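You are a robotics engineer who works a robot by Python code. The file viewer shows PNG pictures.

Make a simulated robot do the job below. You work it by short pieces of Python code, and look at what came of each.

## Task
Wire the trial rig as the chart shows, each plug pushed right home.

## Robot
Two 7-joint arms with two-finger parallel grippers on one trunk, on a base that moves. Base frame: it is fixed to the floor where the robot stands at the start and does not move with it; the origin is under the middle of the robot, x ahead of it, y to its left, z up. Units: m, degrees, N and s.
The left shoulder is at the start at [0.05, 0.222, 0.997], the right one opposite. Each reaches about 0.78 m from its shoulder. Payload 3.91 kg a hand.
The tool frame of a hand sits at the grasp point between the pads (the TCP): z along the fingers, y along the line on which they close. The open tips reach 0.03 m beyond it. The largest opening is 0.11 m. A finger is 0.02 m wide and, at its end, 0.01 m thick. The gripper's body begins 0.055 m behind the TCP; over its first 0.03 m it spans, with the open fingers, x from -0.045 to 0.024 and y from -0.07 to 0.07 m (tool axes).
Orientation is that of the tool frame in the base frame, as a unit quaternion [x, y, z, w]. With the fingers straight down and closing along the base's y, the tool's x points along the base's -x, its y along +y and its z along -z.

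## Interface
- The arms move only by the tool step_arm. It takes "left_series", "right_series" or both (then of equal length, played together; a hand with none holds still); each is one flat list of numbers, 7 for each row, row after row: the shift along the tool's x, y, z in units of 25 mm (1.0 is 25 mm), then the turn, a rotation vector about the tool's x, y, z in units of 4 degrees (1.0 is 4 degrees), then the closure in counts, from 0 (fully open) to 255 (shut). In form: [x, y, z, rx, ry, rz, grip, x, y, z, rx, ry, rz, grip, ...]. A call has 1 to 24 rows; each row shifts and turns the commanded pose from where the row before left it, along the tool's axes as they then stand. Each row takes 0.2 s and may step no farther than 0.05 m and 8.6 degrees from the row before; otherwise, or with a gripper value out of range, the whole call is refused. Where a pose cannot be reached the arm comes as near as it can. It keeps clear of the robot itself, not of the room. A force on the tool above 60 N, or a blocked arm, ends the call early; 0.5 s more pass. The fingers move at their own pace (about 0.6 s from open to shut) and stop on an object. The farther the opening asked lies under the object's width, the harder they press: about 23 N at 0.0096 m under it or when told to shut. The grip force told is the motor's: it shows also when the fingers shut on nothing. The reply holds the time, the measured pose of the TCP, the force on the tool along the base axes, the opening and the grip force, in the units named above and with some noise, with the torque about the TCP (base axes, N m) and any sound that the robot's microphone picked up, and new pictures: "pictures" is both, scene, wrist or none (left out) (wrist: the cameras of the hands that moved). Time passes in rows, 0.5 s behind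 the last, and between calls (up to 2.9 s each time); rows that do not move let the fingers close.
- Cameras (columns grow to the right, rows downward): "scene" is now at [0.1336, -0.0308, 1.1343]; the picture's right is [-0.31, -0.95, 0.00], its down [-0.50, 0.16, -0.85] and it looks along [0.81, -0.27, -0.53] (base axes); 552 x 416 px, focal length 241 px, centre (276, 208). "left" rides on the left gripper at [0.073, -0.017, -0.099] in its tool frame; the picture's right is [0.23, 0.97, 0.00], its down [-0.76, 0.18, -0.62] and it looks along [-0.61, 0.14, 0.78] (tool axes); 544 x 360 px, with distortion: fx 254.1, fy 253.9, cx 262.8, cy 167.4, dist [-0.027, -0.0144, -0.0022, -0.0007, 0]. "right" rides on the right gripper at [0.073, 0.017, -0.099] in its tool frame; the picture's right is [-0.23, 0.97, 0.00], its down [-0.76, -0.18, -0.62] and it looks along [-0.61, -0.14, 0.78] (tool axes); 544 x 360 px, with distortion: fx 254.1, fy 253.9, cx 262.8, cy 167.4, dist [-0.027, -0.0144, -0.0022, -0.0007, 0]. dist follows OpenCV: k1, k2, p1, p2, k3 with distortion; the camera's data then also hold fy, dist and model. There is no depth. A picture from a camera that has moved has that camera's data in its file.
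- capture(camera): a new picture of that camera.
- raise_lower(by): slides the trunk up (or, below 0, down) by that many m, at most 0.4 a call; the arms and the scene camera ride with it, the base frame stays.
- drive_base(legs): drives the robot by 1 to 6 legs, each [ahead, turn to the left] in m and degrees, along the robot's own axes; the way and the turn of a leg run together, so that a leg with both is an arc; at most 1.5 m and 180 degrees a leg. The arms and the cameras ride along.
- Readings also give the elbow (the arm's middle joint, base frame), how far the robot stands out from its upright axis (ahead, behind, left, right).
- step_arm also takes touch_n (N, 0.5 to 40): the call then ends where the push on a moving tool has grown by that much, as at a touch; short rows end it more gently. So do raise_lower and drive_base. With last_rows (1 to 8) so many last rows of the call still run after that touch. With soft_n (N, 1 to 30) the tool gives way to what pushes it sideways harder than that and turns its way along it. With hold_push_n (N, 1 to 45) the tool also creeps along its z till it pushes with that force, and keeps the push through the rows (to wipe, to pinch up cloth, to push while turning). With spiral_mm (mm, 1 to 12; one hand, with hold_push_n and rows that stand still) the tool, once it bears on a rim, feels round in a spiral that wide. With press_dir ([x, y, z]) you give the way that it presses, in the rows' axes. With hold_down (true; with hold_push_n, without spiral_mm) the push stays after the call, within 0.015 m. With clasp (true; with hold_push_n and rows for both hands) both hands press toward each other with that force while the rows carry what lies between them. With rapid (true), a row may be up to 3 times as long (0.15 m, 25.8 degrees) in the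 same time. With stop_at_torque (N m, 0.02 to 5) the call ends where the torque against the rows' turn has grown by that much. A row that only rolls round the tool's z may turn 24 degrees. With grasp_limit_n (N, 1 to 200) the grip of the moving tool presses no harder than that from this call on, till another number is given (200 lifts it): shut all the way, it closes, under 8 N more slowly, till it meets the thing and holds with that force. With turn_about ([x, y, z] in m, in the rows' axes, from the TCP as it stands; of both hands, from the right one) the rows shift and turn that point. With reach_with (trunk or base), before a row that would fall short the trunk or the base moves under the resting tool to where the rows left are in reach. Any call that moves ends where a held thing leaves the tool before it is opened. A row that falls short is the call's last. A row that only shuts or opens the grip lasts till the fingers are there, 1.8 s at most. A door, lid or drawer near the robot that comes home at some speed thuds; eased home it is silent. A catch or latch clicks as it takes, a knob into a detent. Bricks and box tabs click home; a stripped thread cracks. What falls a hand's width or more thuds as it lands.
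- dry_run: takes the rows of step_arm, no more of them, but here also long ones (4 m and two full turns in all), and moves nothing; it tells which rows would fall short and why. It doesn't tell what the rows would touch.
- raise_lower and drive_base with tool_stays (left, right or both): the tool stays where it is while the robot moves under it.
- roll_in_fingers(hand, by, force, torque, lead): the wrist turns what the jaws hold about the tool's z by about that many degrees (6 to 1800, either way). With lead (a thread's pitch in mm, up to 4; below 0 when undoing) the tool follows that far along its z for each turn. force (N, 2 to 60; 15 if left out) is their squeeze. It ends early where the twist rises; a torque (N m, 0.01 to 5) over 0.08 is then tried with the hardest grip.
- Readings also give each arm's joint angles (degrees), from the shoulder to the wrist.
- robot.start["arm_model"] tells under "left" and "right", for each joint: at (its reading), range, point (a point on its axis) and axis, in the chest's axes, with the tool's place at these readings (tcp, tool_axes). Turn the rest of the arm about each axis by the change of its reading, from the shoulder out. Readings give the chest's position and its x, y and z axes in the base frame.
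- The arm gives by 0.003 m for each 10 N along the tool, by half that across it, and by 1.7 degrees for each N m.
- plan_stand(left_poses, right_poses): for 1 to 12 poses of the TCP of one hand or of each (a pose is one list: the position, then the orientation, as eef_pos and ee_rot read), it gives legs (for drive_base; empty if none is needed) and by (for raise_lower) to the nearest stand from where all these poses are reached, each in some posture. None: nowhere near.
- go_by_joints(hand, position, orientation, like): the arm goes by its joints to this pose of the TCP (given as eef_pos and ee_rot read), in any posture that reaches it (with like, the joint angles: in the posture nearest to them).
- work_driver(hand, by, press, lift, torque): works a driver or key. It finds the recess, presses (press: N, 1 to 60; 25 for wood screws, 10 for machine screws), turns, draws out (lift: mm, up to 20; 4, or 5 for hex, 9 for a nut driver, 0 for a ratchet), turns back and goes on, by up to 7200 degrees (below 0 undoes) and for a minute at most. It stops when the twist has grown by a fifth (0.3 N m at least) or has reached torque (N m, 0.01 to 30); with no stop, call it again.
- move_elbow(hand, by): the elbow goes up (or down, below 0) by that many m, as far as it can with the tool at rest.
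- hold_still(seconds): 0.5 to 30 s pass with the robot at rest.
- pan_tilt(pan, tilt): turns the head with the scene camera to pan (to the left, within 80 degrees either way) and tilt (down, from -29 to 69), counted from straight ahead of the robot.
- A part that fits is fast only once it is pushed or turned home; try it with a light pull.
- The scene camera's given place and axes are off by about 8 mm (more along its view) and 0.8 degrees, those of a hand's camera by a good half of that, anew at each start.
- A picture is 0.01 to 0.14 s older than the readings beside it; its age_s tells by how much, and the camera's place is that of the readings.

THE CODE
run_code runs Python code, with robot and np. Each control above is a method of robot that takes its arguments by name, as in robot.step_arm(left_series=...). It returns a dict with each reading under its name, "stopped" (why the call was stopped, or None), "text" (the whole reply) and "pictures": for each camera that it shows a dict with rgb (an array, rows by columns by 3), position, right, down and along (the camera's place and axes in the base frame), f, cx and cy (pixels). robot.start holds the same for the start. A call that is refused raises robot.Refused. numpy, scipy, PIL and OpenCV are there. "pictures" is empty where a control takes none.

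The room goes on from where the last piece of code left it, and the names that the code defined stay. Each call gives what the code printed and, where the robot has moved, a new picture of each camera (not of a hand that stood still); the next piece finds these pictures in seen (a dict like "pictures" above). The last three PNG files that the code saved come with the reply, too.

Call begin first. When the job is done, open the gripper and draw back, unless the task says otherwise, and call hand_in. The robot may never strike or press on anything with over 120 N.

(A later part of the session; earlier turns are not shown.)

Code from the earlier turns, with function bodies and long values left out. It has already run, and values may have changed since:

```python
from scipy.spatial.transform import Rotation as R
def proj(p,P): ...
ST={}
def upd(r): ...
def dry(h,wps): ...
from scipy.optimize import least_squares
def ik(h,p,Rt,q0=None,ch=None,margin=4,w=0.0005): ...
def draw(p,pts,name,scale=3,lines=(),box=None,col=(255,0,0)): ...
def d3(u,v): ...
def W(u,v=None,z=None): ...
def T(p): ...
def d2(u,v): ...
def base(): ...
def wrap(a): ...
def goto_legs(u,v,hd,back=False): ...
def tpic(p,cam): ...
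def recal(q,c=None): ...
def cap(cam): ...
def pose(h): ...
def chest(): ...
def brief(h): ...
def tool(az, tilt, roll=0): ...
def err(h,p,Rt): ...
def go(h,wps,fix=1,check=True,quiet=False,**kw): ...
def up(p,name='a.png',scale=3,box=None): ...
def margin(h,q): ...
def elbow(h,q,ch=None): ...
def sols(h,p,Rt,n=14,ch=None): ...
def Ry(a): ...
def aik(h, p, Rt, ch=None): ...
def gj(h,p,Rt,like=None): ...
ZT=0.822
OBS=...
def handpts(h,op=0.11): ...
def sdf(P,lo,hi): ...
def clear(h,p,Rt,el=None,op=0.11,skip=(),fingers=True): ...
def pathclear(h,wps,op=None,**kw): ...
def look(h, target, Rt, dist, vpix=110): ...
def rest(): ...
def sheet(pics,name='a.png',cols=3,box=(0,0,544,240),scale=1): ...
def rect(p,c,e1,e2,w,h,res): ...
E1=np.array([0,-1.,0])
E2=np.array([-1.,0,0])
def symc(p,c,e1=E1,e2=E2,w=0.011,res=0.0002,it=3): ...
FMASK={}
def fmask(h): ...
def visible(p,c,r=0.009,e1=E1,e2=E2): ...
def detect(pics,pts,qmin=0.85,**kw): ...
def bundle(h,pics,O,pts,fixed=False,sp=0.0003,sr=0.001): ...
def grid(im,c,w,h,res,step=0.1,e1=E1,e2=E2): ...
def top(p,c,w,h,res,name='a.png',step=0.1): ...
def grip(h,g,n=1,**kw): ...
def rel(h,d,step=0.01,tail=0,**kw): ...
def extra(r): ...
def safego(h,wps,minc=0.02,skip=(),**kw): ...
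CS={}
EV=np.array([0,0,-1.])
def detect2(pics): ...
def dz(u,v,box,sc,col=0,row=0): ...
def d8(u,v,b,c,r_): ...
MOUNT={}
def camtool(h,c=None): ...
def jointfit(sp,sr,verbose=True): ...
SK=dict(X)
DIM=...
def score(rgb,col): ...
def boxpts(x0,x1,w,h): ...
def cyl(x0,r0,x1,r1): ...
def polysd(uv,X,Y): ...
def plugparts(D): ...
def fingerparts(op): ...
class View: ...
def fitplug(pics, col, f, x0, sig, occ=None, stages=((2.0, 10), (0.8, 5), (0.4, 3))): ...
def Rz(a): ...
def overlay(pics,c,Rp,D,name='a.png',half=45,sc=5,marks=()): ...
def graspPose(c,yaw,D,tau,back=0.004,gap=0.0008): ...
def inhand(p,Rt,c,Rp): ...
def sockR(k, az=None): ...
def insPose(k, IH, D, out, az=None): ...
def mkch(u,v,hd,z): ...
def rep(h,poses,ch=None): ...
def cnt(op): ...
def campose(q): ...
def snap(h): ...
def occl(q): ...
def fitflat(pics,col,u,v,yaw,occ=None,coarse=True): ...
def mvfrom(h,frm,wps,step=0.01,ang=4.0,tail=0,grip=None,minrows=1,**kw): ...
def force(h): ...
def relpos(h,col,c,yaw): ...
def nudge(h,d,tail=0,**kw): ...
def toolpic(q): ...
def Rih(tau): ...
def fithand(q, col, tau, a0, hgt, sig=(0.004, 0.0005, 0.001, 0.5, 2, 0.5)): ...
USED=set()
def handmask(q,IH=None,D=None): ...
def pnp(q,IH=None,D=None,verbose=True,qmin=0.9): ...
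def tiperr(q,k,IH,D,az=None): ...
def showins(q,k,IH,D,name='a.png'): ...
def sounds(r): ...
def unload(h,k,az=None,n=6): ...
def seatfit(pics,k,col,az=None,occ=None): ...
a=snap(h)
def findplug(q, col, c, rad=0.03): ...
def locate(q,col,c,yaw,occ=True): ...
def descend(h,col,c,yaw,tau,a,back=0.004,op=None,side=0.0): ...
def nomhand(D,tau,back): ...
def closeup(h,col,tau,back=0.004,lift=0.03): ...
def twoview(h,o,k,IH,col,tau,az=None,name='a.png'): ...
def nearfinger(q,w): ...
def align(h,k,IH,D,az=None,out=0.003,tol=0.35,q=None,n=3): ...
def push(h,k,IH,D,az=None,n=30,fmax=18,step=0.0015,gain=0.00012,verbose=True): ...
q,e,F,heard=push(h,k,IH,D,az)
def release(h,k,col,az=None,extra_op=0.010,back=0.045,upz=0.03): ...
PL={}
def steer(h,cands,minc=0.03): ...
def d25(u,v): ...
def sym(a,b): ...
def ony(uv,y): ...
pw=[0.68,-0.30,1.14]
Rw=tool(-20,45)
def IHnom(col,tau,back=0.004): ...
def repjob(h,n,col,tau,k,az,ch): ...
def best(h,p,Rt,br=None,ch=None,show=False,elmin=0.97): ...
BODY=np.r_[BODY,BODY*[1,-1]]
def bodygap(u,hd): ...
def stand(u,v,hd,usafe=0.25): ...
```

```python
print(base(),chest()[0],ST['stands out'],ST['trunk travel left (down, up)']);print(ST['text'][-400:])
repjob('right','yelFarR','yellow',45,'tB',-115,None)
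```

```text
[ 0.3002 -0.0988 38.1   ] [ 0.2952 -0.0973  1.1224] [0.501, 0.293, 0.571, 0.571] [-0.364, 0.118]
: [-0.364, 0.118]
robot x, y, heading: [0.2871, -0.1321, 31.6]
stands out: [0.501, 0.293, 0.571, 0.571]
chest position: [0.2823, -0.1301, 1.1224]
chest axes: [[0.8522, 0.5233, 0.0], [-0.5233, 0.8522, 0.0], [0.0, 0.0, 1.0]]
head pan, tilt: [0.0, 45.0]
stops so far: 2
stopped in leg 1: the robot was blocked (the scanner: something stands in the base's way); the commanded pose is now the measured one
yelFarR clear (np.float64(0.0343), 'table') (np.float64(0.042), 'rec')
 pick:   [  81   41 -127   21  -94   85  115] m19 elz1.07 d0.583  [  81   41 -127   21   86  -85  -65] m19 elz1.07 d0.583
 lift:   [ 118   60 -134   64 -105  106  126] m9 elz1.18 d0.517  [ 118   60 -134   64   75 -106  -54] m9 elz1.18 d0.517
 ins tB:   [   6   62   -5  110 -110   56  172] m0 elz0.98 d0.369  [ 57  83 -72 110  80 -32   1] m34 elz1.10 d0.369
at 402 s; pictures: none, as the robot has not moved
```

```python
r=upd(robot.raise_lower(by=1.02-chest()[0][2],touch_n=6));print(r['stopped'],chest()[0])
t0=ST['t'];r=upd(robot.drive_base(legs=[[0.04,0]]));print(r['stopped'],round(ST['t']-t0,1),base(),chest()[0],sounds(r))
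repjob('right','yelFarR','yellow',45,'tB',-115,None)
upd(robot.pan_tilt(pan=-45,tilt=35));brief('right');brief('left')
```

```text
None [ 0.2969 -0.0959  1.0228]
stopped in leg 1: the robot was blocked (the scanner: something stands in the base's way); the commanded pose is now the measured one 1.6 [ 0.3002 -0.0988 38.1   ] [ 0.2968 -0.0959  1.0228] ["stopped in leg 1: the robot was blocked (the scanner: something stands in the base's way); the commanded pose is now the measured one"]
yelFarR clear (np.float64(0.0343), 'table') (np.float64(0.042), 'rec')
 pick:   [  99   50 -126   38 -103   96  116] m19 elz1.04 d0.566  [  99   50 -126   38   77  -96  -64] m19 elz1.04 d0.566
 lift:   [ 132   55 -141   60 -102  113  117] m2 elz1.13 d0.527  [ 132   55 -141   60   78 -113  -63] m2 elz1.13 d0.527
 ins tB:   none  [ 96  86 -95 113  90 -45   1] m31 elz1.03 d0.355
right t 411.8 p [ 0.858  -0.0984  1.0143] z [ 0.673  0.219 -0.707] x [0.671 0.221 0.707] F [-0.9  0.3 -0.3] M [0.03 0.01 0.02] open 0.1096 gf 0.0 J [ 137   75 -114  126   70  -84 -112] elb [ 0.704 -0.42   1.084] stopped None
left t 411.8 p [0.4987 0.3779 0.9963] z [ 0.723  0.248 -0.645] x [0.612 0.203 0.765] F [-0.2 -0.9  0.1] M [-0.01 -0.01  0.03] open 0.1098 gf 0.0 J [ 119   77 -100  128   78  -59 -142] elb [0.084 0.382 1.06 ] stopped None
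at 412 s; pictures: scene, right, left
```

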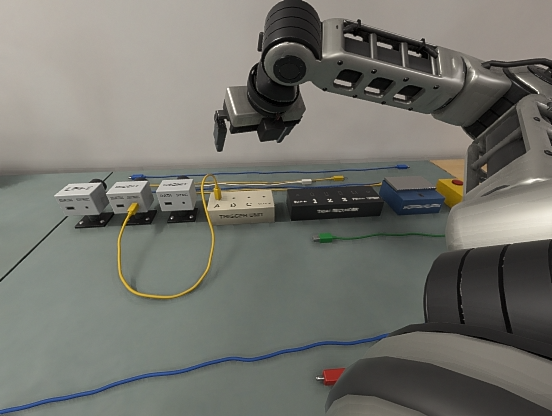

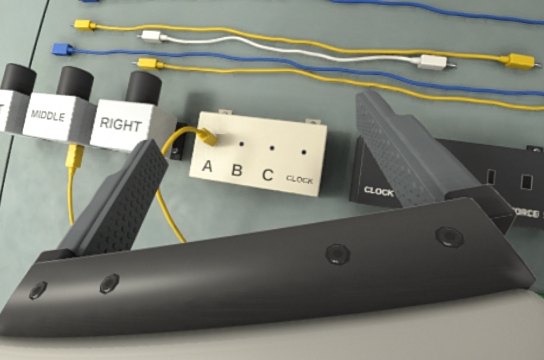

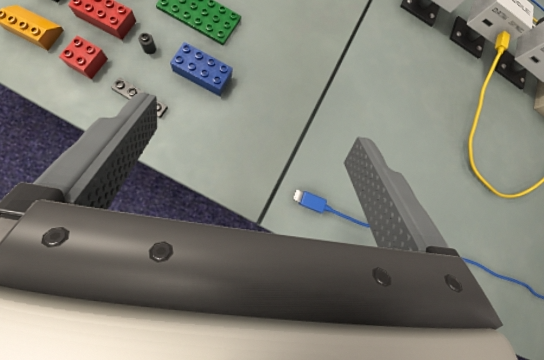

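```python
OBS['force']=([0.835,-0.535,ZT],[0.935,-0.43,0.872]);OBS['stop']=([0.835,-0.65,ZT],[0.93,-0.575,0.878]);OBS['cams']=([0.862,0.035,ZT],[0.95,0.29,0.908]);OBS['wall']=([1.155,-2,0],[2,2,3])
h='right';col='yellow';D=DIM[col];tau=45;c,yaw,_=PL['yelFarR']
G=graspPose(c,yaw,D,tau)
safego(h,[([0.92,-0.25,0.98],tool(-50,45)),(G[0]+[-0.01,0,0.07],G[1]),(G[0]+[0,0,0.035],G[1])],grip=cnt(0.026),fix=0)
a=snap(h);c,yaw,e=locate(a,col,c,yaw);print(c,yaw,e);overlay([a],c,Rz(yaw),D);
```

```text
Traceback (most recent call last):
  File "code80", line 5, in <module>
    safego(h,[([0.92,-0.25,0.98],tool(-50,45)),(G[0]+[-0.01,0,0.07],G[1]),(G[0]+[0,0,0.035],G[1])],grip=cnt(0.026),fix=0)
    ~~~~~~^^^^^^^^^^^^^^^^^^^^^^^^^^^^^^^^^^^^^^^^^^^^^^^^^^^^^^^^^^^^^^^^^^^^^^^^^^^^^^^^^^^^^^^^^^^^^^^^^^^^^^^^^^^^^^^
  File "code37", line 5, in safego
    if c[0]<min(minc,c0[0]-0.001): raise RuntimeError('clearance %s start %s'%(c,c0))
                                   ^^^^^^^^^^^^^^^^^^^^^^^^^^^^^^^^^^^^^^^^^^^^^^^^^^
RuntimeError: clearance (np.float64(0.0167), 'arch') start (np.float64(0.0209), 'arch')
at 412 s; pictures: none, as the robot has not moved
```

```python
p0,R0=pose(h)
safego(h,[(p0+[0.01,-0.12,0.01],R0),([0.94,-0.29,0.98],tool(-50,45)),(G[0]+[-0.01,0,0.07],G[1]),(G[0]+[0,0,0.035],G[1])],grip=cnt(0.026),fix=0,minc=0.015)
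a=snap(h);c,yaw,e=locate(a,col,c,yaw);print(c,yaw,e);overlay([a],c,Rz(yaw),D);
```

```text
right t 416.6 p [ 1.0317 -0.3317  0.8847] z [-0.023 -0.708 -0.706] x [-0.024 -0.705  0.709] F [-0.5  0.2  0.1] M [-0.01 -0.01  0.  ] open 0.0257 gf 0.0 J [  99   52 -116   39   68 -102  -66] elb [ 0.769 -0.294  1.049] stopped None
[ 1.0309 -0.3492  0.8275] -92.82676304563684 0.1458881560936418
at 417 s; pictures: scene, right, a.png
```

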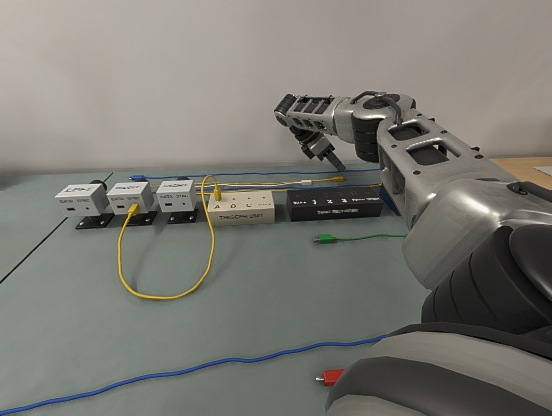

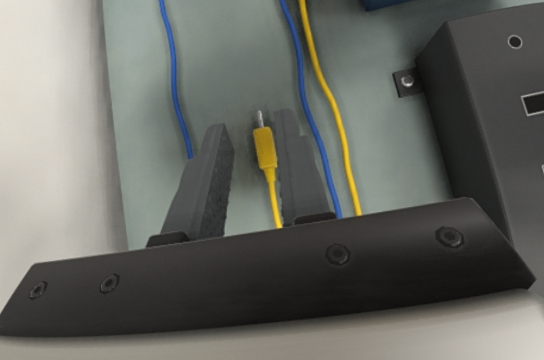

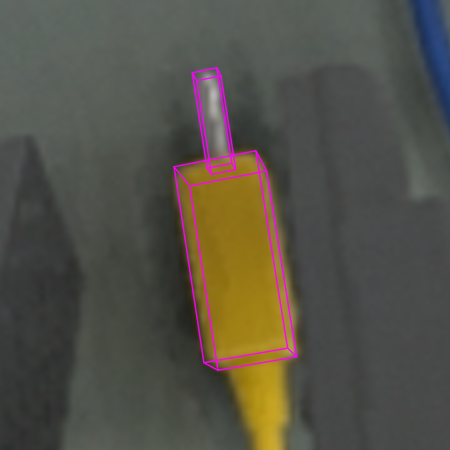

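```python
def closeup(h,col,tau,back=0.004,lift=0.03):
    D=DIM[col];grip(h,255,2);print('open',ST[h+'_opening'],'gf',ST[h+'_grasp_force'])
    r=rel(h,[0,0,lift],step=0.01,touch_n=4,tail=1,quiet=True);print(r['stopped'],sounds(r))
    a0,hg=nomhand(D,tau,back);hg-=0.0013;q=snap(h)
    IH,x,e,t=fithand(q,col,tau,a0,hg,sig=(0.004,0.0003,0.0003,0.3,0.5,0.3));print('in hand',x,'nom',round(a0,4),round(hg,4),'e',round(e,3),'open',q['op'])
    overlay([t],*IH,D)
    return (Rih(tau).apply([x[0],0,hg]),Rih(tau))
c,yaw=descend(h,col,c,yaw,tau,a)
IH=closeup(h,col,tau)
k='tB';az=-115
P=insPose(k,IH,D,D['pl']+0.02,az);p0,R0=pose(h)
wps=[(p0+[-0.02,0,0.06],R0),([0.90,-0.22,0.98],P[1]),(P[0]+[-0.01,-0.04,0.03],P[1]),P]
print(pathclear(h,wps,skip=('arch',)),dry(h,wps))
```

```text
touch True z-nominal mm -0.0 [ 0.  -0.4 -0.1]
plug [ 1.0307 -0.3493  0.8275] -93.7 0.25 corr [-0.2  0.3  0. ]
open 0.0111 gf 23.1
None []
in hand [ 0.0186  0.0004 -0.0233  0.0059  0.0246 -0.0392] nom 0.0169 -0.0232 e 0.064 open 0.0111
(np.float64(0.0314), 'trig') every row is in reach
at 426 s; pictures: scene, right, a.png
```

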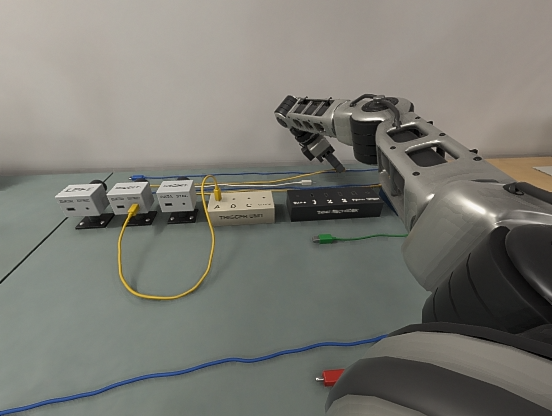

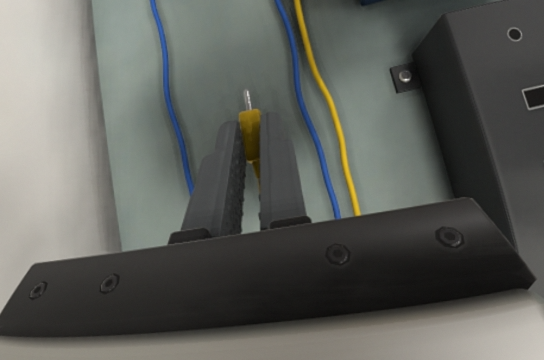

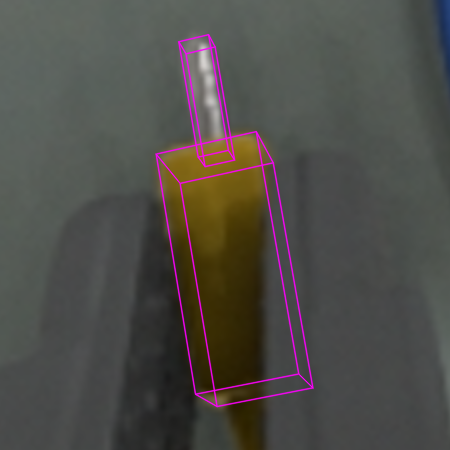

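```python
def carry(h,wps,touch=5,step=0.025,ang=5):
    t=dry(h,wps)
    if 'every row' not in t: raise RuntimeError(t)
    r=mvfrom(h,snap(h)['tcp'],wps,step=step,ang=ang,tail=1,touch_n=touch)
    s_=sounds(r)
    if s_: print(s_)
    if r['stopped']: brief(h);raise RuntimeError(r['stopped'])
def align(h,k,IH,D,az=None,out=0.003,tol=0.4,n=4):
    q=pnp(snap(h),IH,D,verbose=False);e,a=tiperr(q,k,IH,D,az);log=[e.round(1).tolist()]
    r=mvfrom(h,q['tcp'],[insPose(k,IH,D,D['pl']+out+0.001,az)],tail=2,touch_n=4)
    if r['stopped']: brief(h);raise RuntimeError(r['stopped'])
    for i in range(n):
        q=pnp(snap(h),IH,D,verbose=(i==0));e,a=tiperr(q,k,IH,D,az);log.append(e.round(1).tolist())
        if np.hypot(e[1],e[2])<tol or i==n-1: break
        nudge(h,sockR(k,az).apply(-0.0008*np.array([0,e[1],e[2]])),tail=2)
    print('align',log,a.round(1),'F',force(h).round(1));return q
carry(h,wps)
q=align(h,k,IH,D,az);showins(q,k,IH,D);
```

```text
pnp ['RS'] shift mm [-0.28 -0.07 -1.89] res px 0.04
align [[-17.7, 2.3, -0.1], [-2.6, -1.1, -2.2], [-3.2, -0.1, 1.0], [-4.1, 0.8, 0.7], [-4.0, 0.0, -0.6]] [ 0.1  0.2 -0.3] F [-0.4 -0.7 -0.2]
at 446 s; pictures: scene, right, a.png
```

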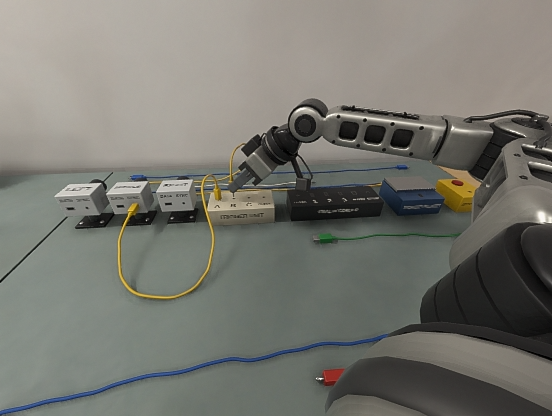

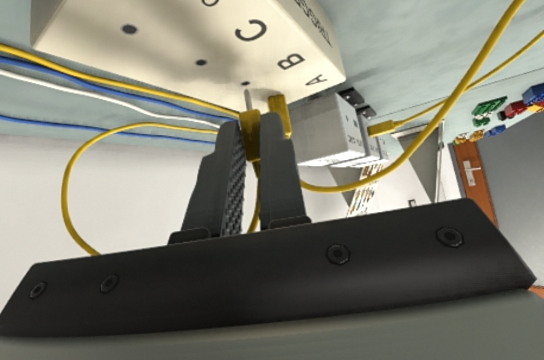

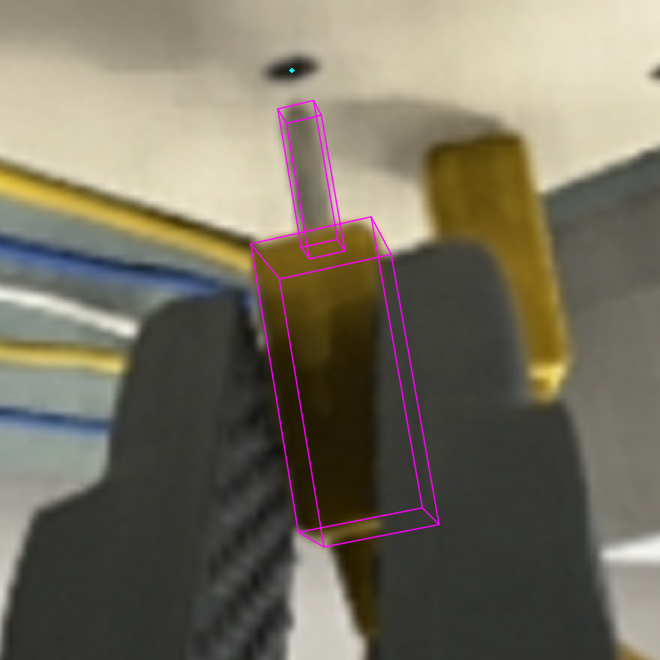

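```python
q=snap(h)
for kk in('tB','tC','tCLK'):
    old=FMASK[h];FMASK[h]=handmask(q,IH,D);vis=visible(q,SK[kk],0.006);FMASK[h]=old
    print(kk,vis,[( (symc(q,SK[kk],w=w_)[0]-SK[kk]).round(4),round(symc(q,SK[kk],w=w_)[1],2)) for w_ in(0.008,0.012)])
q,e,F,heard=push(h,k,IH,D,az);showins(q,k,IH,D);
```

```text
tB False [(array([0.002, 0.002, 0.   ]), np.float64(0.97)), (array([0.002, 0.002, 0.   ]), np.float64(0.85))]
tC True [(array([0.0021, 0.0016, 0.    ]), np.float64(0.98)), (array([0.0021, 0.0016, 0.    ]), np.float64(0.97))]
tCLK True [(array([0.0021, 0.0012, 0.    ]), np.float64(0.99)), (array([0.0021, 0.0012, 0.    ]), np.float64(0.93))]
depth:force -2.4:-1 -2.0:-0 0.7:0 1.7:0 2.5:2 3.6:3 5.0:3 6.5:5 6.8:6 7.8:8 8.0:8 9.1:10 9.2:11 12.2:9* 12.5:9 12.5:10 12.2:13 12.3:14 12.6:17 12.9:19 | F [-18.9   0.4   0.7] tip [12.9 -0.3 -1.5] ['heard: snap'] None
at 460 s; pictures: scene, right, a.png
```

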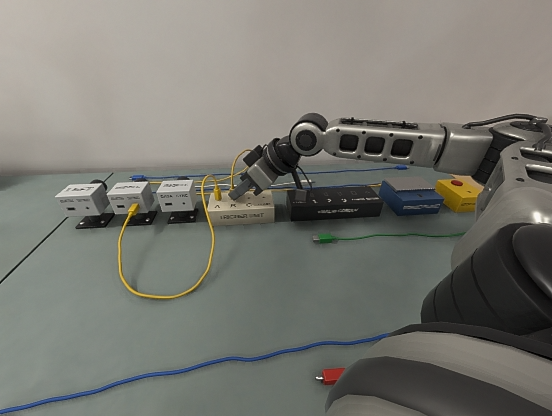

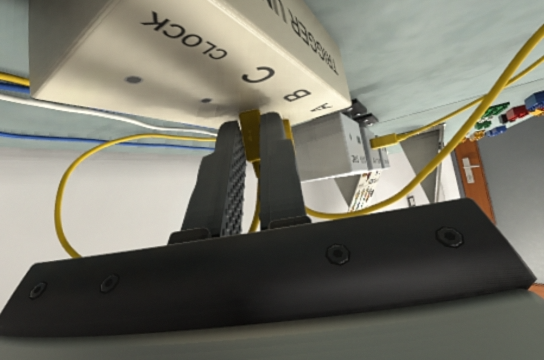

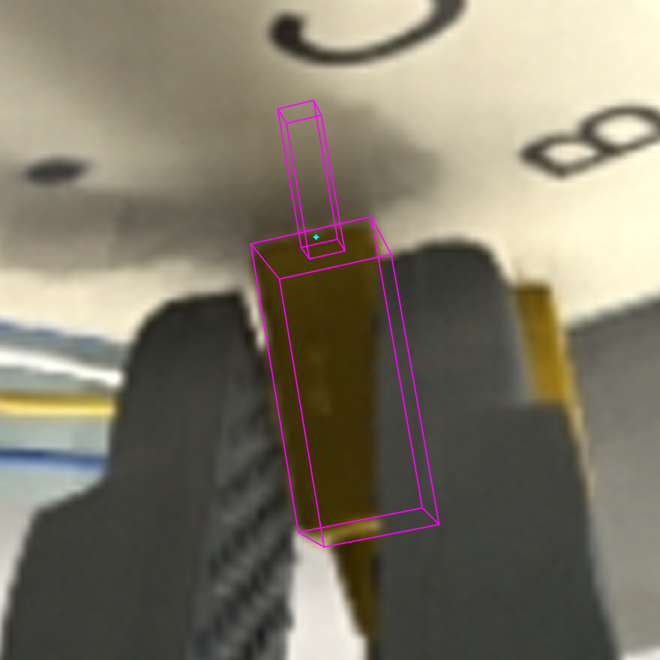

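```python
import inspect
def pnp(q,IH=None,D=None,verbose=True,qmin=0.9):
    h=q['cam'];old=FMASK[h];FMASK[h]=handmask(q,IH,D);obs=[]
    try:
        for k,c in SK.items():
            if k in USED: continue
            d=c-q['position'];dist=np.linalg.norm(d);d/=dist
            e1,e2,inc=(E1,EV,d[0]) if k in CS else (E1,E2,-d[2])
            rnd=k in('LS','MS','RS','tA','tB','tC','tCLK','rCLK','rS','sr')
            if inc>0.2 and dist<0.4 and visible(q,c,0.005 if rnd else 0.008,e1,e2):
                c2,qq=symc(q,c,e1,e2,w=0.008 if rnd else 0.0105,it=4)
                uv=proj(q,c2)[0]
                if qq>qmin and np.linalg.norm(uv-proj(q,c)[0])<2+254*0.003/dist: obs.append((k,uv))
    finally: FMASK[h]=old
    p0,R0=q['tcp']
    def mk(x):
        t=dict(q);Rt=R.from_rotvec(x[3:])*R0;p=p0+x[:3];t['tcp']=(p,Rt)
        t['raw_t']=p+Rt.apply(MOUNT[h][0]);t['raw_R']=Rt*MOUNT[h][1];return recal(t)
    if not obs:
        if verbose:print('pnp: no sockets')
        return q
    f=lambda x:np.r_[(proj(mk(x),[SK[k] for k,_ in obs])-np.array([u for _,u in obs])).ravel()/0.15,x[:3]/0.0007,x[3:]/0.001]
    s_=least_squares(f,np.zeros(6),x_scale=0.001,loss='soft_l1')
    if verbose:print('pnp',[k for k,_ in obs],'shift mm',(s_.x[:3]*1000).round(1),'res px',(np.abs(s_.fun[:-6]).max()*0.15).round(2))
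    return mk(s_.x)
q=release(h,k,col,az)
overlay([q],*seatfit([q],k,col,az,occ=[occl(q)]),sc=5);
```

```text
unloaded [-4.3 -0.4 -0.1]
pnp ['RD', 'tC', 'tCLK'] shift mm [-1.  -0.4 -0.1] res px 0.11
tB gap mm 0.34 [-0.  -0.1] [-0.6  0.3 -0.5] e 0.173
at 468 s; pictures: scene, right, a.png
```

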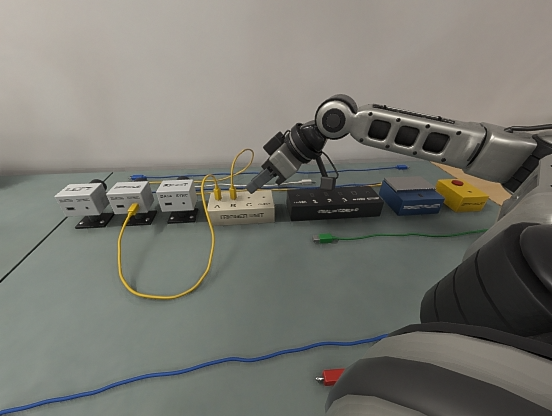

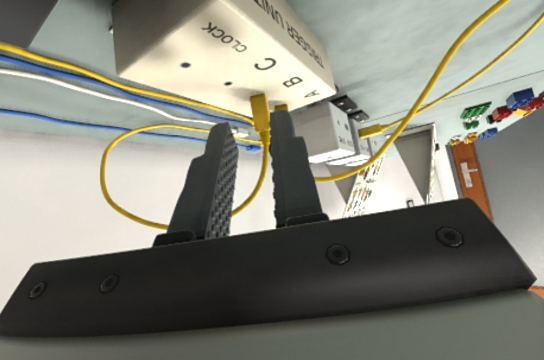

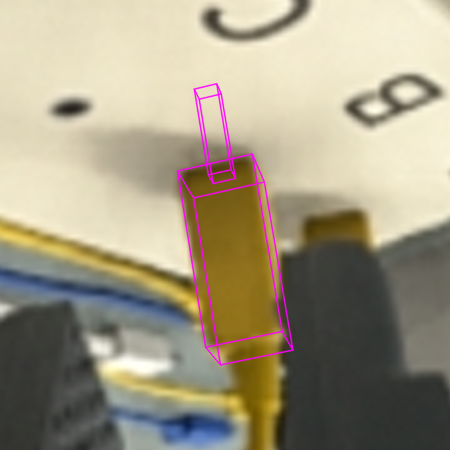

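```python
OBS['arch']=([0.76,-0.09,ZT],[0.97,0.02,0.985])
def park(h,grip_=None):
    cp,cR=chest();hd=base()[2];sg=1 if h=='left' else -1
    p=cp+cR@np.array([0.44,sg*0.30,0.03]);p[2]=max(p[2],1.10);Rt=tool(hd-sg*25,55)
    t=dry(h,[(p,Rt)])
    if 'every row' in t: safego(h,[(p,Rt)],fix=0,grip=grip_)
    else: print(t[:120]);gj(h,p,Rt,best(h,p,Rt,-1,elmin=cp[2]-0.02)[0])
p0,R0=pose(h)
carry(h,[(p0+[-0.01,-0.04,0.03],R0)])
r=upd(robot.raise_lower(by=0.12,touch_n=5));print(r['stopped'])
park('right');park('left')
stand(0.285,0.03,-45)
upd(robot.pan_tilt(pan=50,tilt=35))
repjob('left','yelFarL','yellow',20,'RS',None,mkch(*chest()[0][:2],base()[2],1.06))
```

```text
None
right t 484.7 p [ 0.8301 -0.06    1.1714] z [ 0.368  0.733 -0.573] x [0.262 0.509 0.82 ] F [-1.3 -0.   0.5] M [ 0.   -0.02  0.04] open 0.0208 gf 0.1 J [ 106   86  -76  122   94  -60 -165] elb [ 0.686 -0.451  1.156] stopped None
left t 485.7 p [0.4574 0.4097 1.1683] z [ 0.8    0.187 -0.57 ] x [0.554 0.133 0.822] F [0.7 0.2 1.3] M [0.03 0.01 0.  ] open 0.1098 gf 0.1 J [ 124   87  -95  123   94  -59 -164] elb [0.043 0.36  1.161] stopped None
last leg 0.051 took 1.2
stand [  0.287   0.028 -45.9  ] chest [0.284 0.03  1.142] []
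yelFarL clear (np.float64(0.0274), 'cams') (np.float64(0.0274), 'cams')
 pick:   [  96   63 -113   36  -93   87  106] m28 elz1.07 d0.570  [  96   63 -113   36   87  -87  -74] m28 elz1.07 d0.570
 lift:   [ 137   70 -134   57  -97  107  112] m8 elz1.13 d0.533  [ 137   70 -134   57   83 -107  -68] m8 elz1.13 d0.533
 ins RS:   [  31   86  -25  123 -109   93   79] m21 elz1.04 d0.314  [  31   86  -25  123   71  -93 -101] m21 elz1.04 d0.314
at 499 s; pictures: scene, right, left
```

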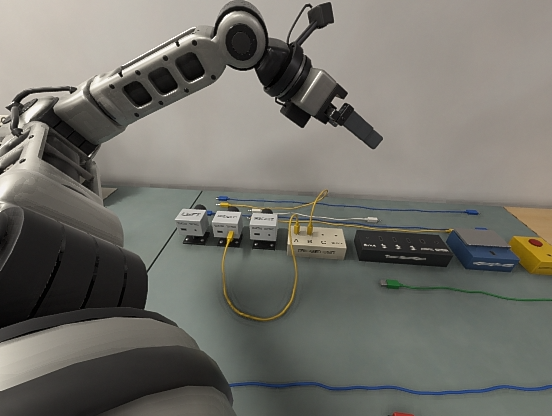

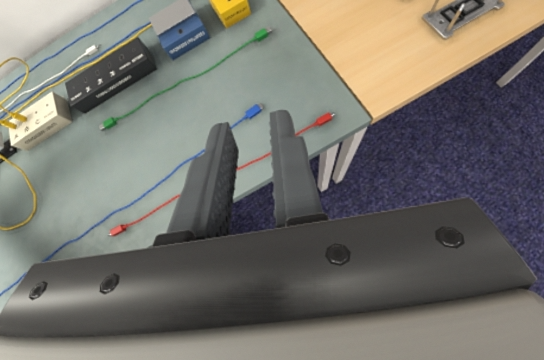

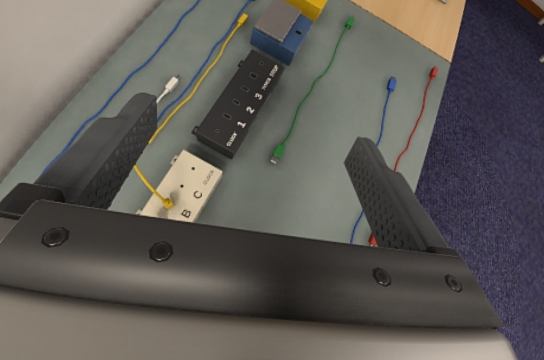

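```python
def park(h,grip_=None):
    cp,cR=chest();hd=base()[2];sg=1 if h=='left' else -1
    p=cp+cR@np.array([0.44,sg*0.30,0.0]);p[2]=max(p[2],1.10);Rt=tool(hd+sg*10,55)
    t=dry(h,[(p,Rt)])
    if 'every row' in t: safego(h,[(p,Rt)],fix=0,grip=grip_,quiet=True)
    else: print(t[:120]);gj(h,p,Rt,best(h,p,Rt,-1,elmin=cp[2]-0.02)[0])
park('right')
h='left';col='yellow';D=DIM[col];tau=25;c,yaw,_=PL['yelFarL']
safego(h,[([0.92,0.18,1.10],tool(20,45))],fix=0,quiet=True)
r=upd(robot.raise_lower(by=1.06-chest()[0][2]))
G=graspPose(c,yaw,D,tau)
safego(h,[([1.0,0.21,0.97],tool(70,30))],grip=cnt(0.026),fix=0)
a=snap(h);top(a,[1.05,0.22,ZT+0.005],0.14,0.1,0.0004,'a.png',0.05);
```

```text
left t 507.0 p [1.001  0.2071 0.9688] z [ 0.163  0.477 -0.863] x [0.291 0.813 0.504] F [-0.   0.3  0.4] M [ 0.   -0.04  0.04] open 0.0266 gf 0.0 J [ 109   77 -100   72   62 -109  -76] elb [0.739 0.288 1.09 ] stopped None
at 507 s; pictures: scene, right, left, a.png
```

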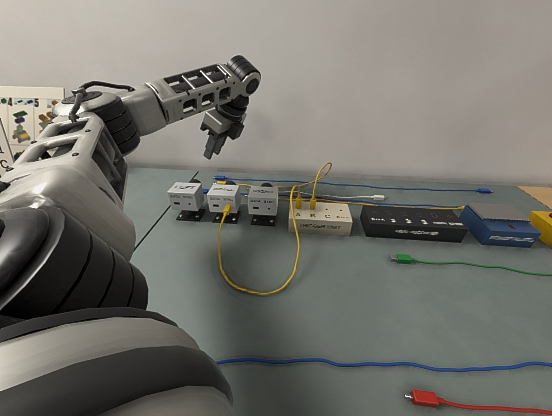

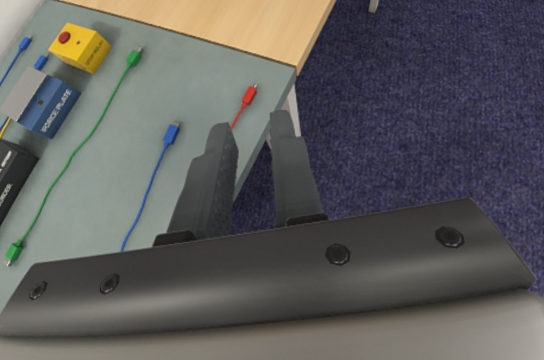

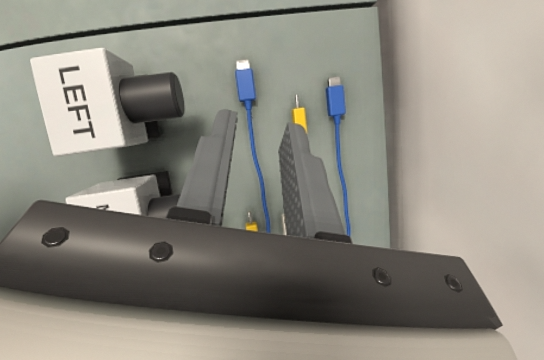

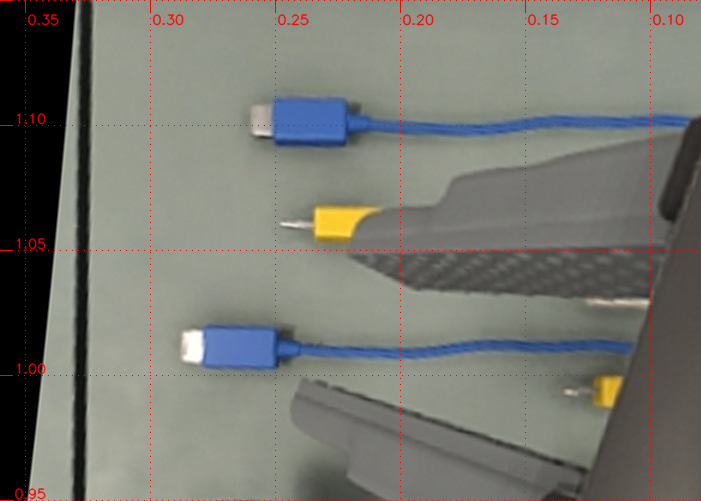

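```python
r=upd(robot.drive_base(legs=[[0,-15]],tool_stays='left'));print(r['stopped'],base(),chest()[0],sounds(r));brief(h)
c=np.array([1.060,0.221,ZT+0.0055]);yaw=90
G=graspPose(c,yaw,D,tau);rep(h,[('pick',G)])
safego(h,[(G[0]+[0,0,0.035],G[1])],fix=0,minc=0.015)
a=snap(h);c,yaw,e=locate(a,col,c,yaw);print(c,yaw,e);overlay([a],c,Rz(yaw),D);
```

```text
None [  0.2833   0.0299 -60.8   ] [0.2855 0.0297 1.0613] []
left t 510.1 p [1.0003 0.21   0.9683] z [ 0.171  0.471 -0.865] x [0.29  0.815 0.501] F [ 0.1 -0.4 -0.9] M [-0.    0.03 -0.01] open 0.0266 gf 0.1 J [ 110  102  -90   81   51 -114  -83] elb [0.742 0.272 1.046] stopped None
pick:   [  99   85 -112   44 -104   90  110] m25 elz1.06 d0.559  [  99   85 -112   44   76  -90  -70] m25 elz1.06 d0.559
left t 511.2 p [1.0605 0.2106 0.8884] z [-0.001  0.427 -0.904] x [0.001 0.904 0.427] F [-0.4 -0.   0.3] M [-0.01 -0.05  0.02] open 0.0266 gf 0.0 J [ 100   85 -103   43   68  -97  -73] elb [0.78  0.202 1.063] stopped None
[1.0602 0.2206 0.8275] 88.9251300602386 0.194050471508743
at 511 s; pictures: scene, right, left, a.png
```

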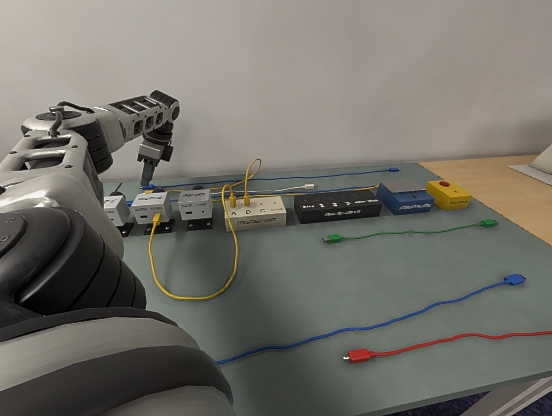

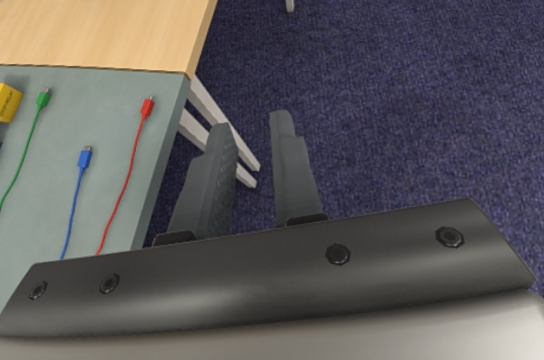

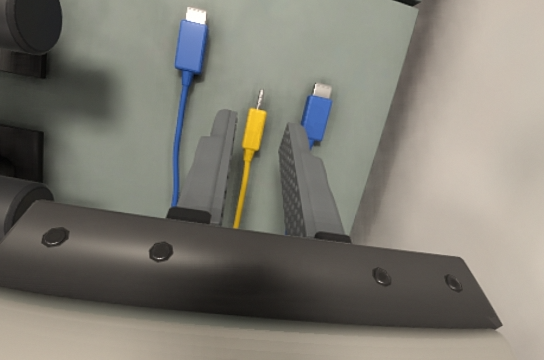

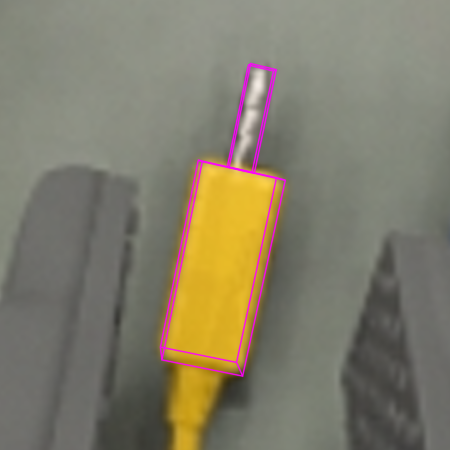

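```python
c,yaw=descend(h,col,c,yaw,tau,a)
IH=closeup(h,col,tau);brief(h)
```

```text
touch True z-nominal mm 0.4 [-0.3 -0.7  0.3]
plug [1.06   0.2205 0.8275] 88.3 0.19 corr [-0.4 -0.6  0. ]
open 0.0112 gf 22.6
None []
in hand [ 0.0112 -0.0006 -0.0258  0.044  -0.1736  1.4113] nom 0.011 -0.026 e 0.118 open 0.0112
left t 520.3 p [1.0612 0.2095 0.8815] z [ 0.013  0.421 -0.907] x [0.029 0.907 0.421] F [-0.  -0.8 -0.1] M [-0.01 -0.03  0.  ] open 0.0112 gf 22.7 J [  98   86 -101   45   69  -96  -73] elb [0.779 0.207 1.062] stopped None
at 520 s; pictures: scene, left, a.png
```

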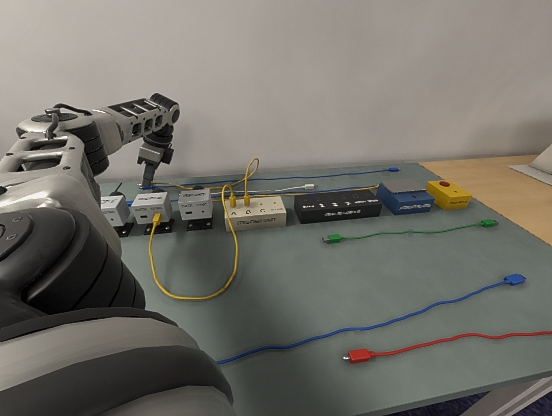

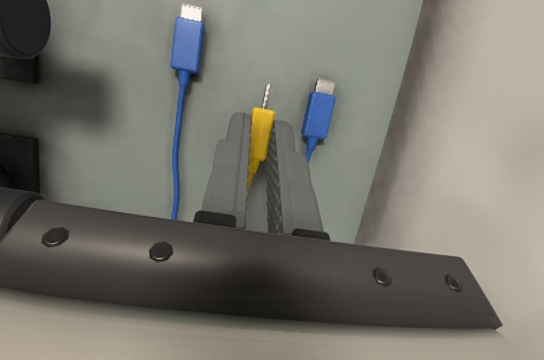

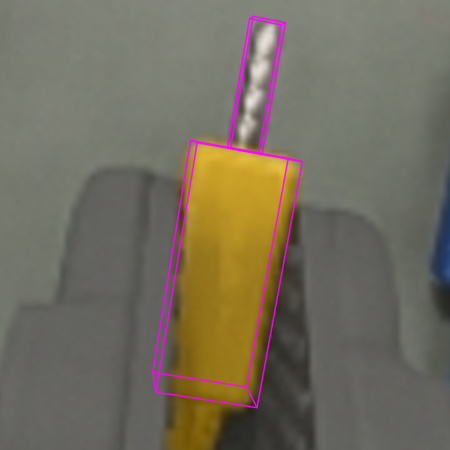

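```python
p0,R0=pose(h)
carry(h,[(p0+[-0.02,-0.01,0.07],tool(70,35)),([0.95,0.15,1.06],tool(25,50)),([0.88,0.08,1.12],tool(-10,55))])
r=upd(robot.drive_base(legs=[[0,38]],tool_stays='left'));print(r['stopped'],base(),chest()[0],sounds(r));brief(h)
upd(robot.pan_tilt(pan=15,tilt=35));
```

```text
None [  0.2866   0.0299 -23.4   ] [0.2838 0.0293 1.0619] []
left t 540.4 p [0.8775 0.0732 1.1203] z [ 0.802 -0.156 -0.576] x [ 0.566 -0.105  0.817] F [0.6 0.7 1.2] M [0.01 0.01 0.  ] open 0.0112 gf 23.0 J [ 101   55  -70  110   56  -91 -120] elb [0.678 0.358 1.106] stopped None
at 542 s; pictures: scene, right, left
```

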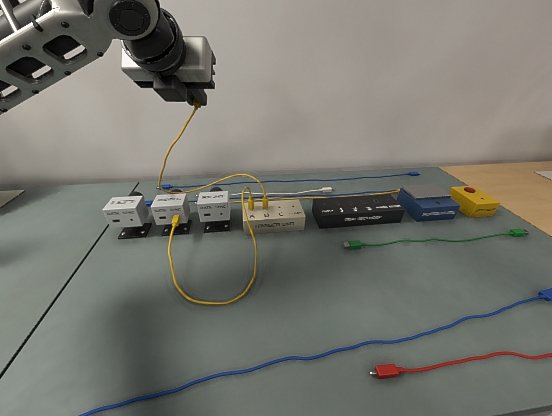

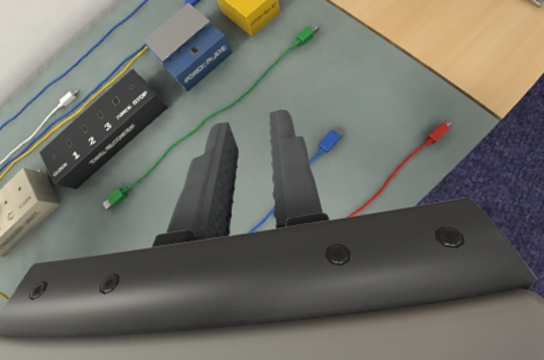

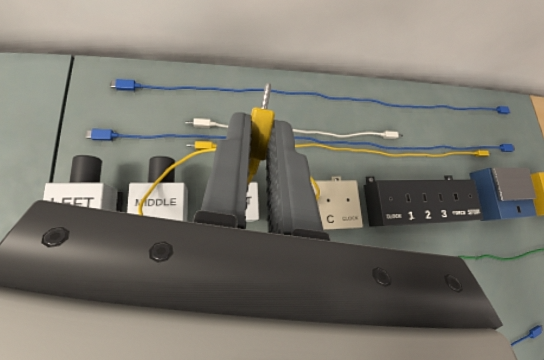

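```python
r=upd(robot.raise_lower(by=0.09,touch_n=4));print(r['stopped'])
carry(h,[([0.84,-0.04,1.22],tool(-20,60))],touch=4)
r=upd(robot.drive_base(legs=[[-0.10,0]],touch_n=4));print(r['stopped'],base(),sounds(r))
carry(h,[([0.66,-0.06,1.15],tool(-30,55)),([0.60,-0.07,1.02],tool(-30,45))],touch=4);brief(h)
```

```text
None
None [  0.1918   0.0725 -23.3   ] []
left t 567.1 p [ 0.6008 -0.0702  1.0182] z [ 0.615 -0.351 -0.706] x [ 0.61  -0.356  0.708] F [-0.9 -0.1 -0.2] M [0.02 0.04 0.01] open 0.0112 gf 22.8 J [ 84  26 -84 126  42 -96 -92] elb [0.62  0.249 1.122] stopped None
at 567 s; pictures: scene, right, left
```

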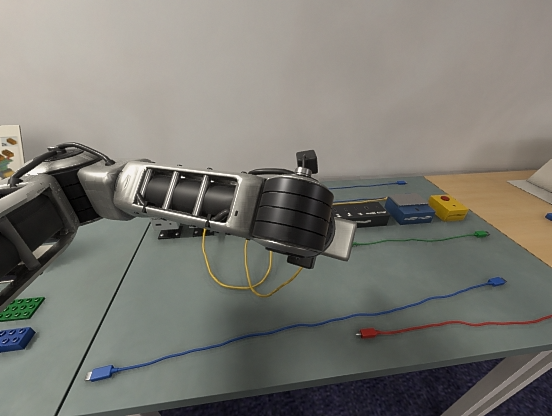

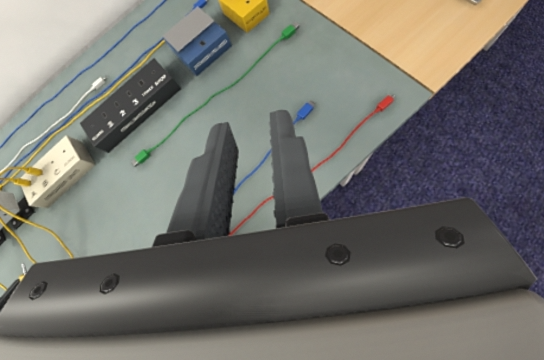

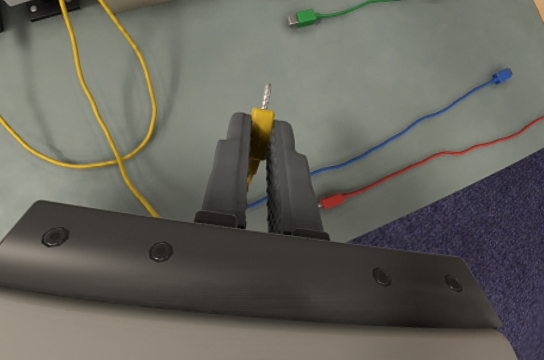

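```python
carry(h,[([0.62,0.06,0.96],tool(-10,35))],touch=4)
Ro=tool(50,65);po=look('right',[0.85,0.04,0.89],Ro,0.40,90);print(po);rep('right',[('obs',(po,Ro))])
safego('right',[(po,Ro)],grip=0,fix=0)
up(snap('right'),box=(90,0,450,210),scale=3.5)
```

```text
[ 0.7232 -0.1356  1.0708]
obs:   [ 90  29 -90  78 -49  34 -46] m52 elz1.15 d0.479  [ 86  29 -83  78 123 -37 138] m34 elz1.13 d0.479
right t 577.8 p [ 0.7213 -0.14    1.0707] z [ 0.584  0.695 -0.419] x [0.267 0.322 0.908] F [ 0.1 -0.4  0.4] M [ 0.    0.   -0.01] open 0.11 gf 0.0 J [ 120   16 -142   78   42   32 -106] elb [ 0.356 -0.318  1.279] stopped None
at 578 s; pictures: scene, right, left, a.png
```

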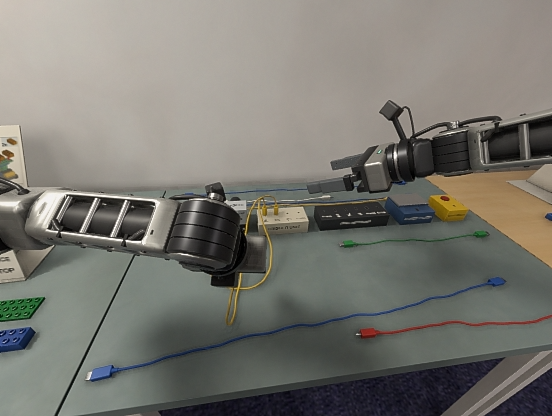

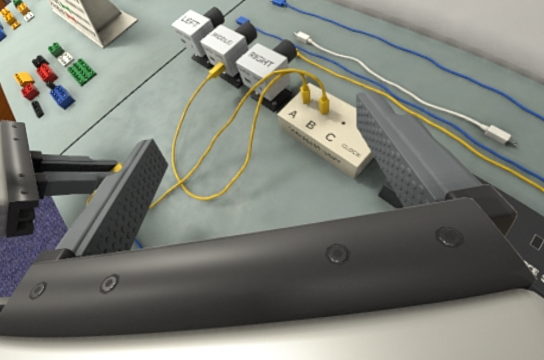

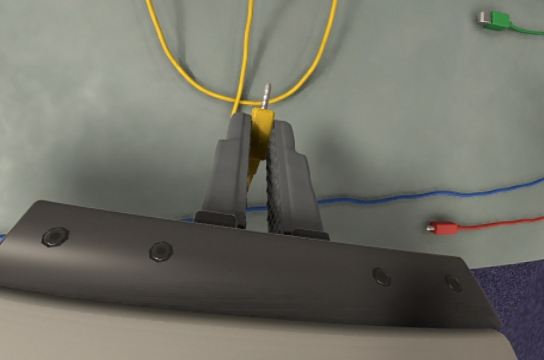

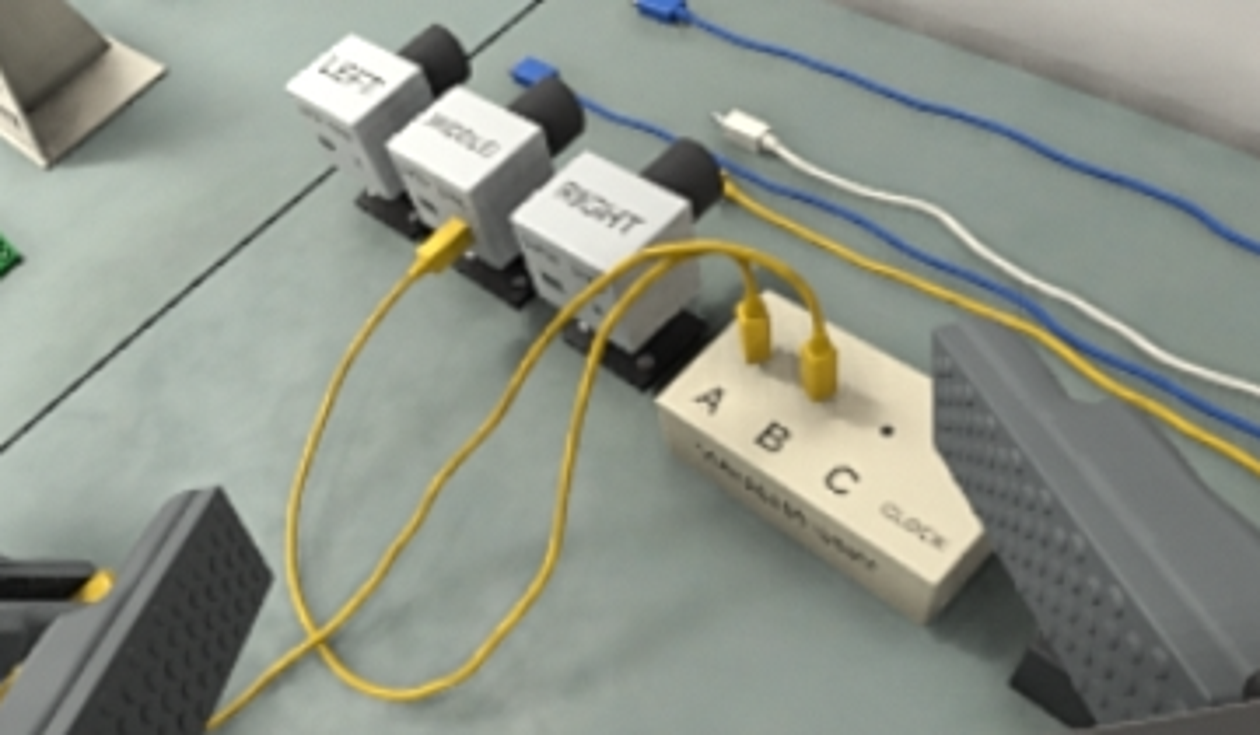

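```python
safego('right',[([0.62,-0.35,1.15],tool(10,60))],fix=0,quiet=True);park('right')
carry(h,[([0.64,-0.06,1.06],tool(-25,40)),([0.68,-0.29,1.0],tool(-45,40)),([0.69,-0.28,0.91],tool(-35,30))],touch=4)
up(cap('scene'),box=(130,150,480,370),scale=3);brief(h)
```

```text
left t 602.0 p [ 0.6917 -0.2804  0.909 ] z [ 0.412 -0.292 -0.863] x [ 0.708 -0.494  0.505] F [-0.1 -0.1 -0.4] M [-0.02 -0.02 -0.01] open 0.0112 gf 22.6 J [  78  -16  -83   39   53  -66 -132] elb [0.535 0.054 1.093] stopped None
at 602 s; pictures: scene, right, left, a.png
```

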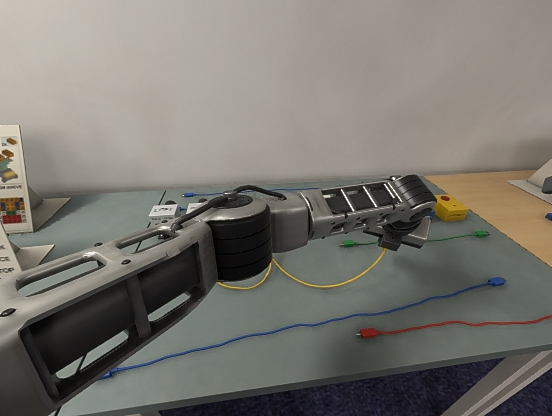

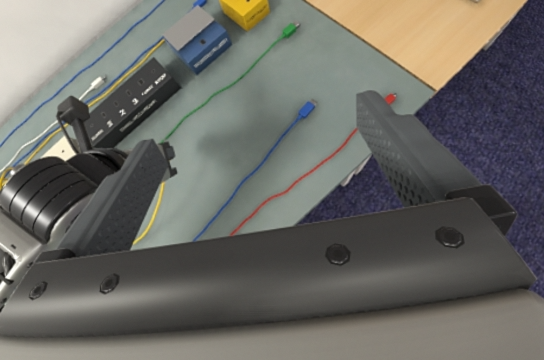

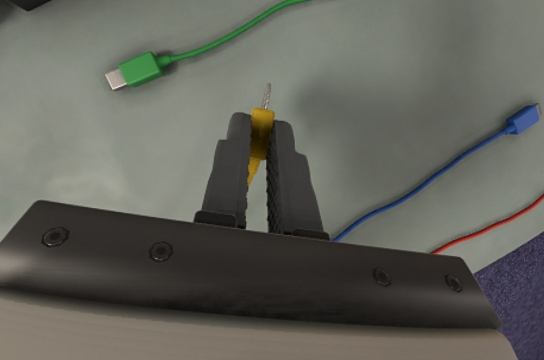

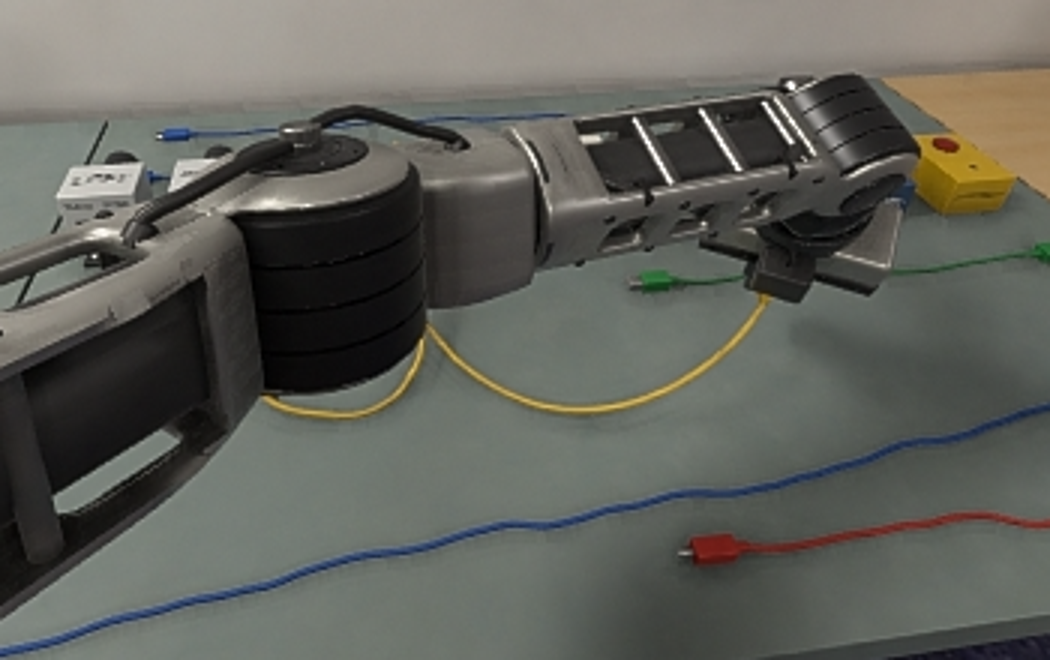

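```python
k='RS';P=insPose(k,IH,D,D['pl']+0.03);print(P[0])
carry(h,[([0.70,-0.10,0.93],tool(-15,28)),([0.72,0.08,0.92],tool(0,25)),(P[0]+[-0.02,0.025,0.003],P[1]),P],touch=4)
safego('right',[([0.70,-0.22,1.08],tool(40,65))],fix=0,quiet=True)
up(snap('right'),box=(60,0,420,210),scale=3.5);brief(h)
```

```text
[0.7962 0.0528 0.8995]
left t 623.3 p [0.7939 0.0499 0.9031] z [ 0.43  -0.005 -0.903] x [ 0.903 -0.01   0.43 ] F [ 1.3  0.  -0.5] M [-0.01 -0.    0.03] open 0.0112 gf 22.5 J [  75   39  -82   89   54  -81 -106] elb [0.608 0.321 1.088] stopped None
at 623 s; pictures: scene, right, left, a.png
```

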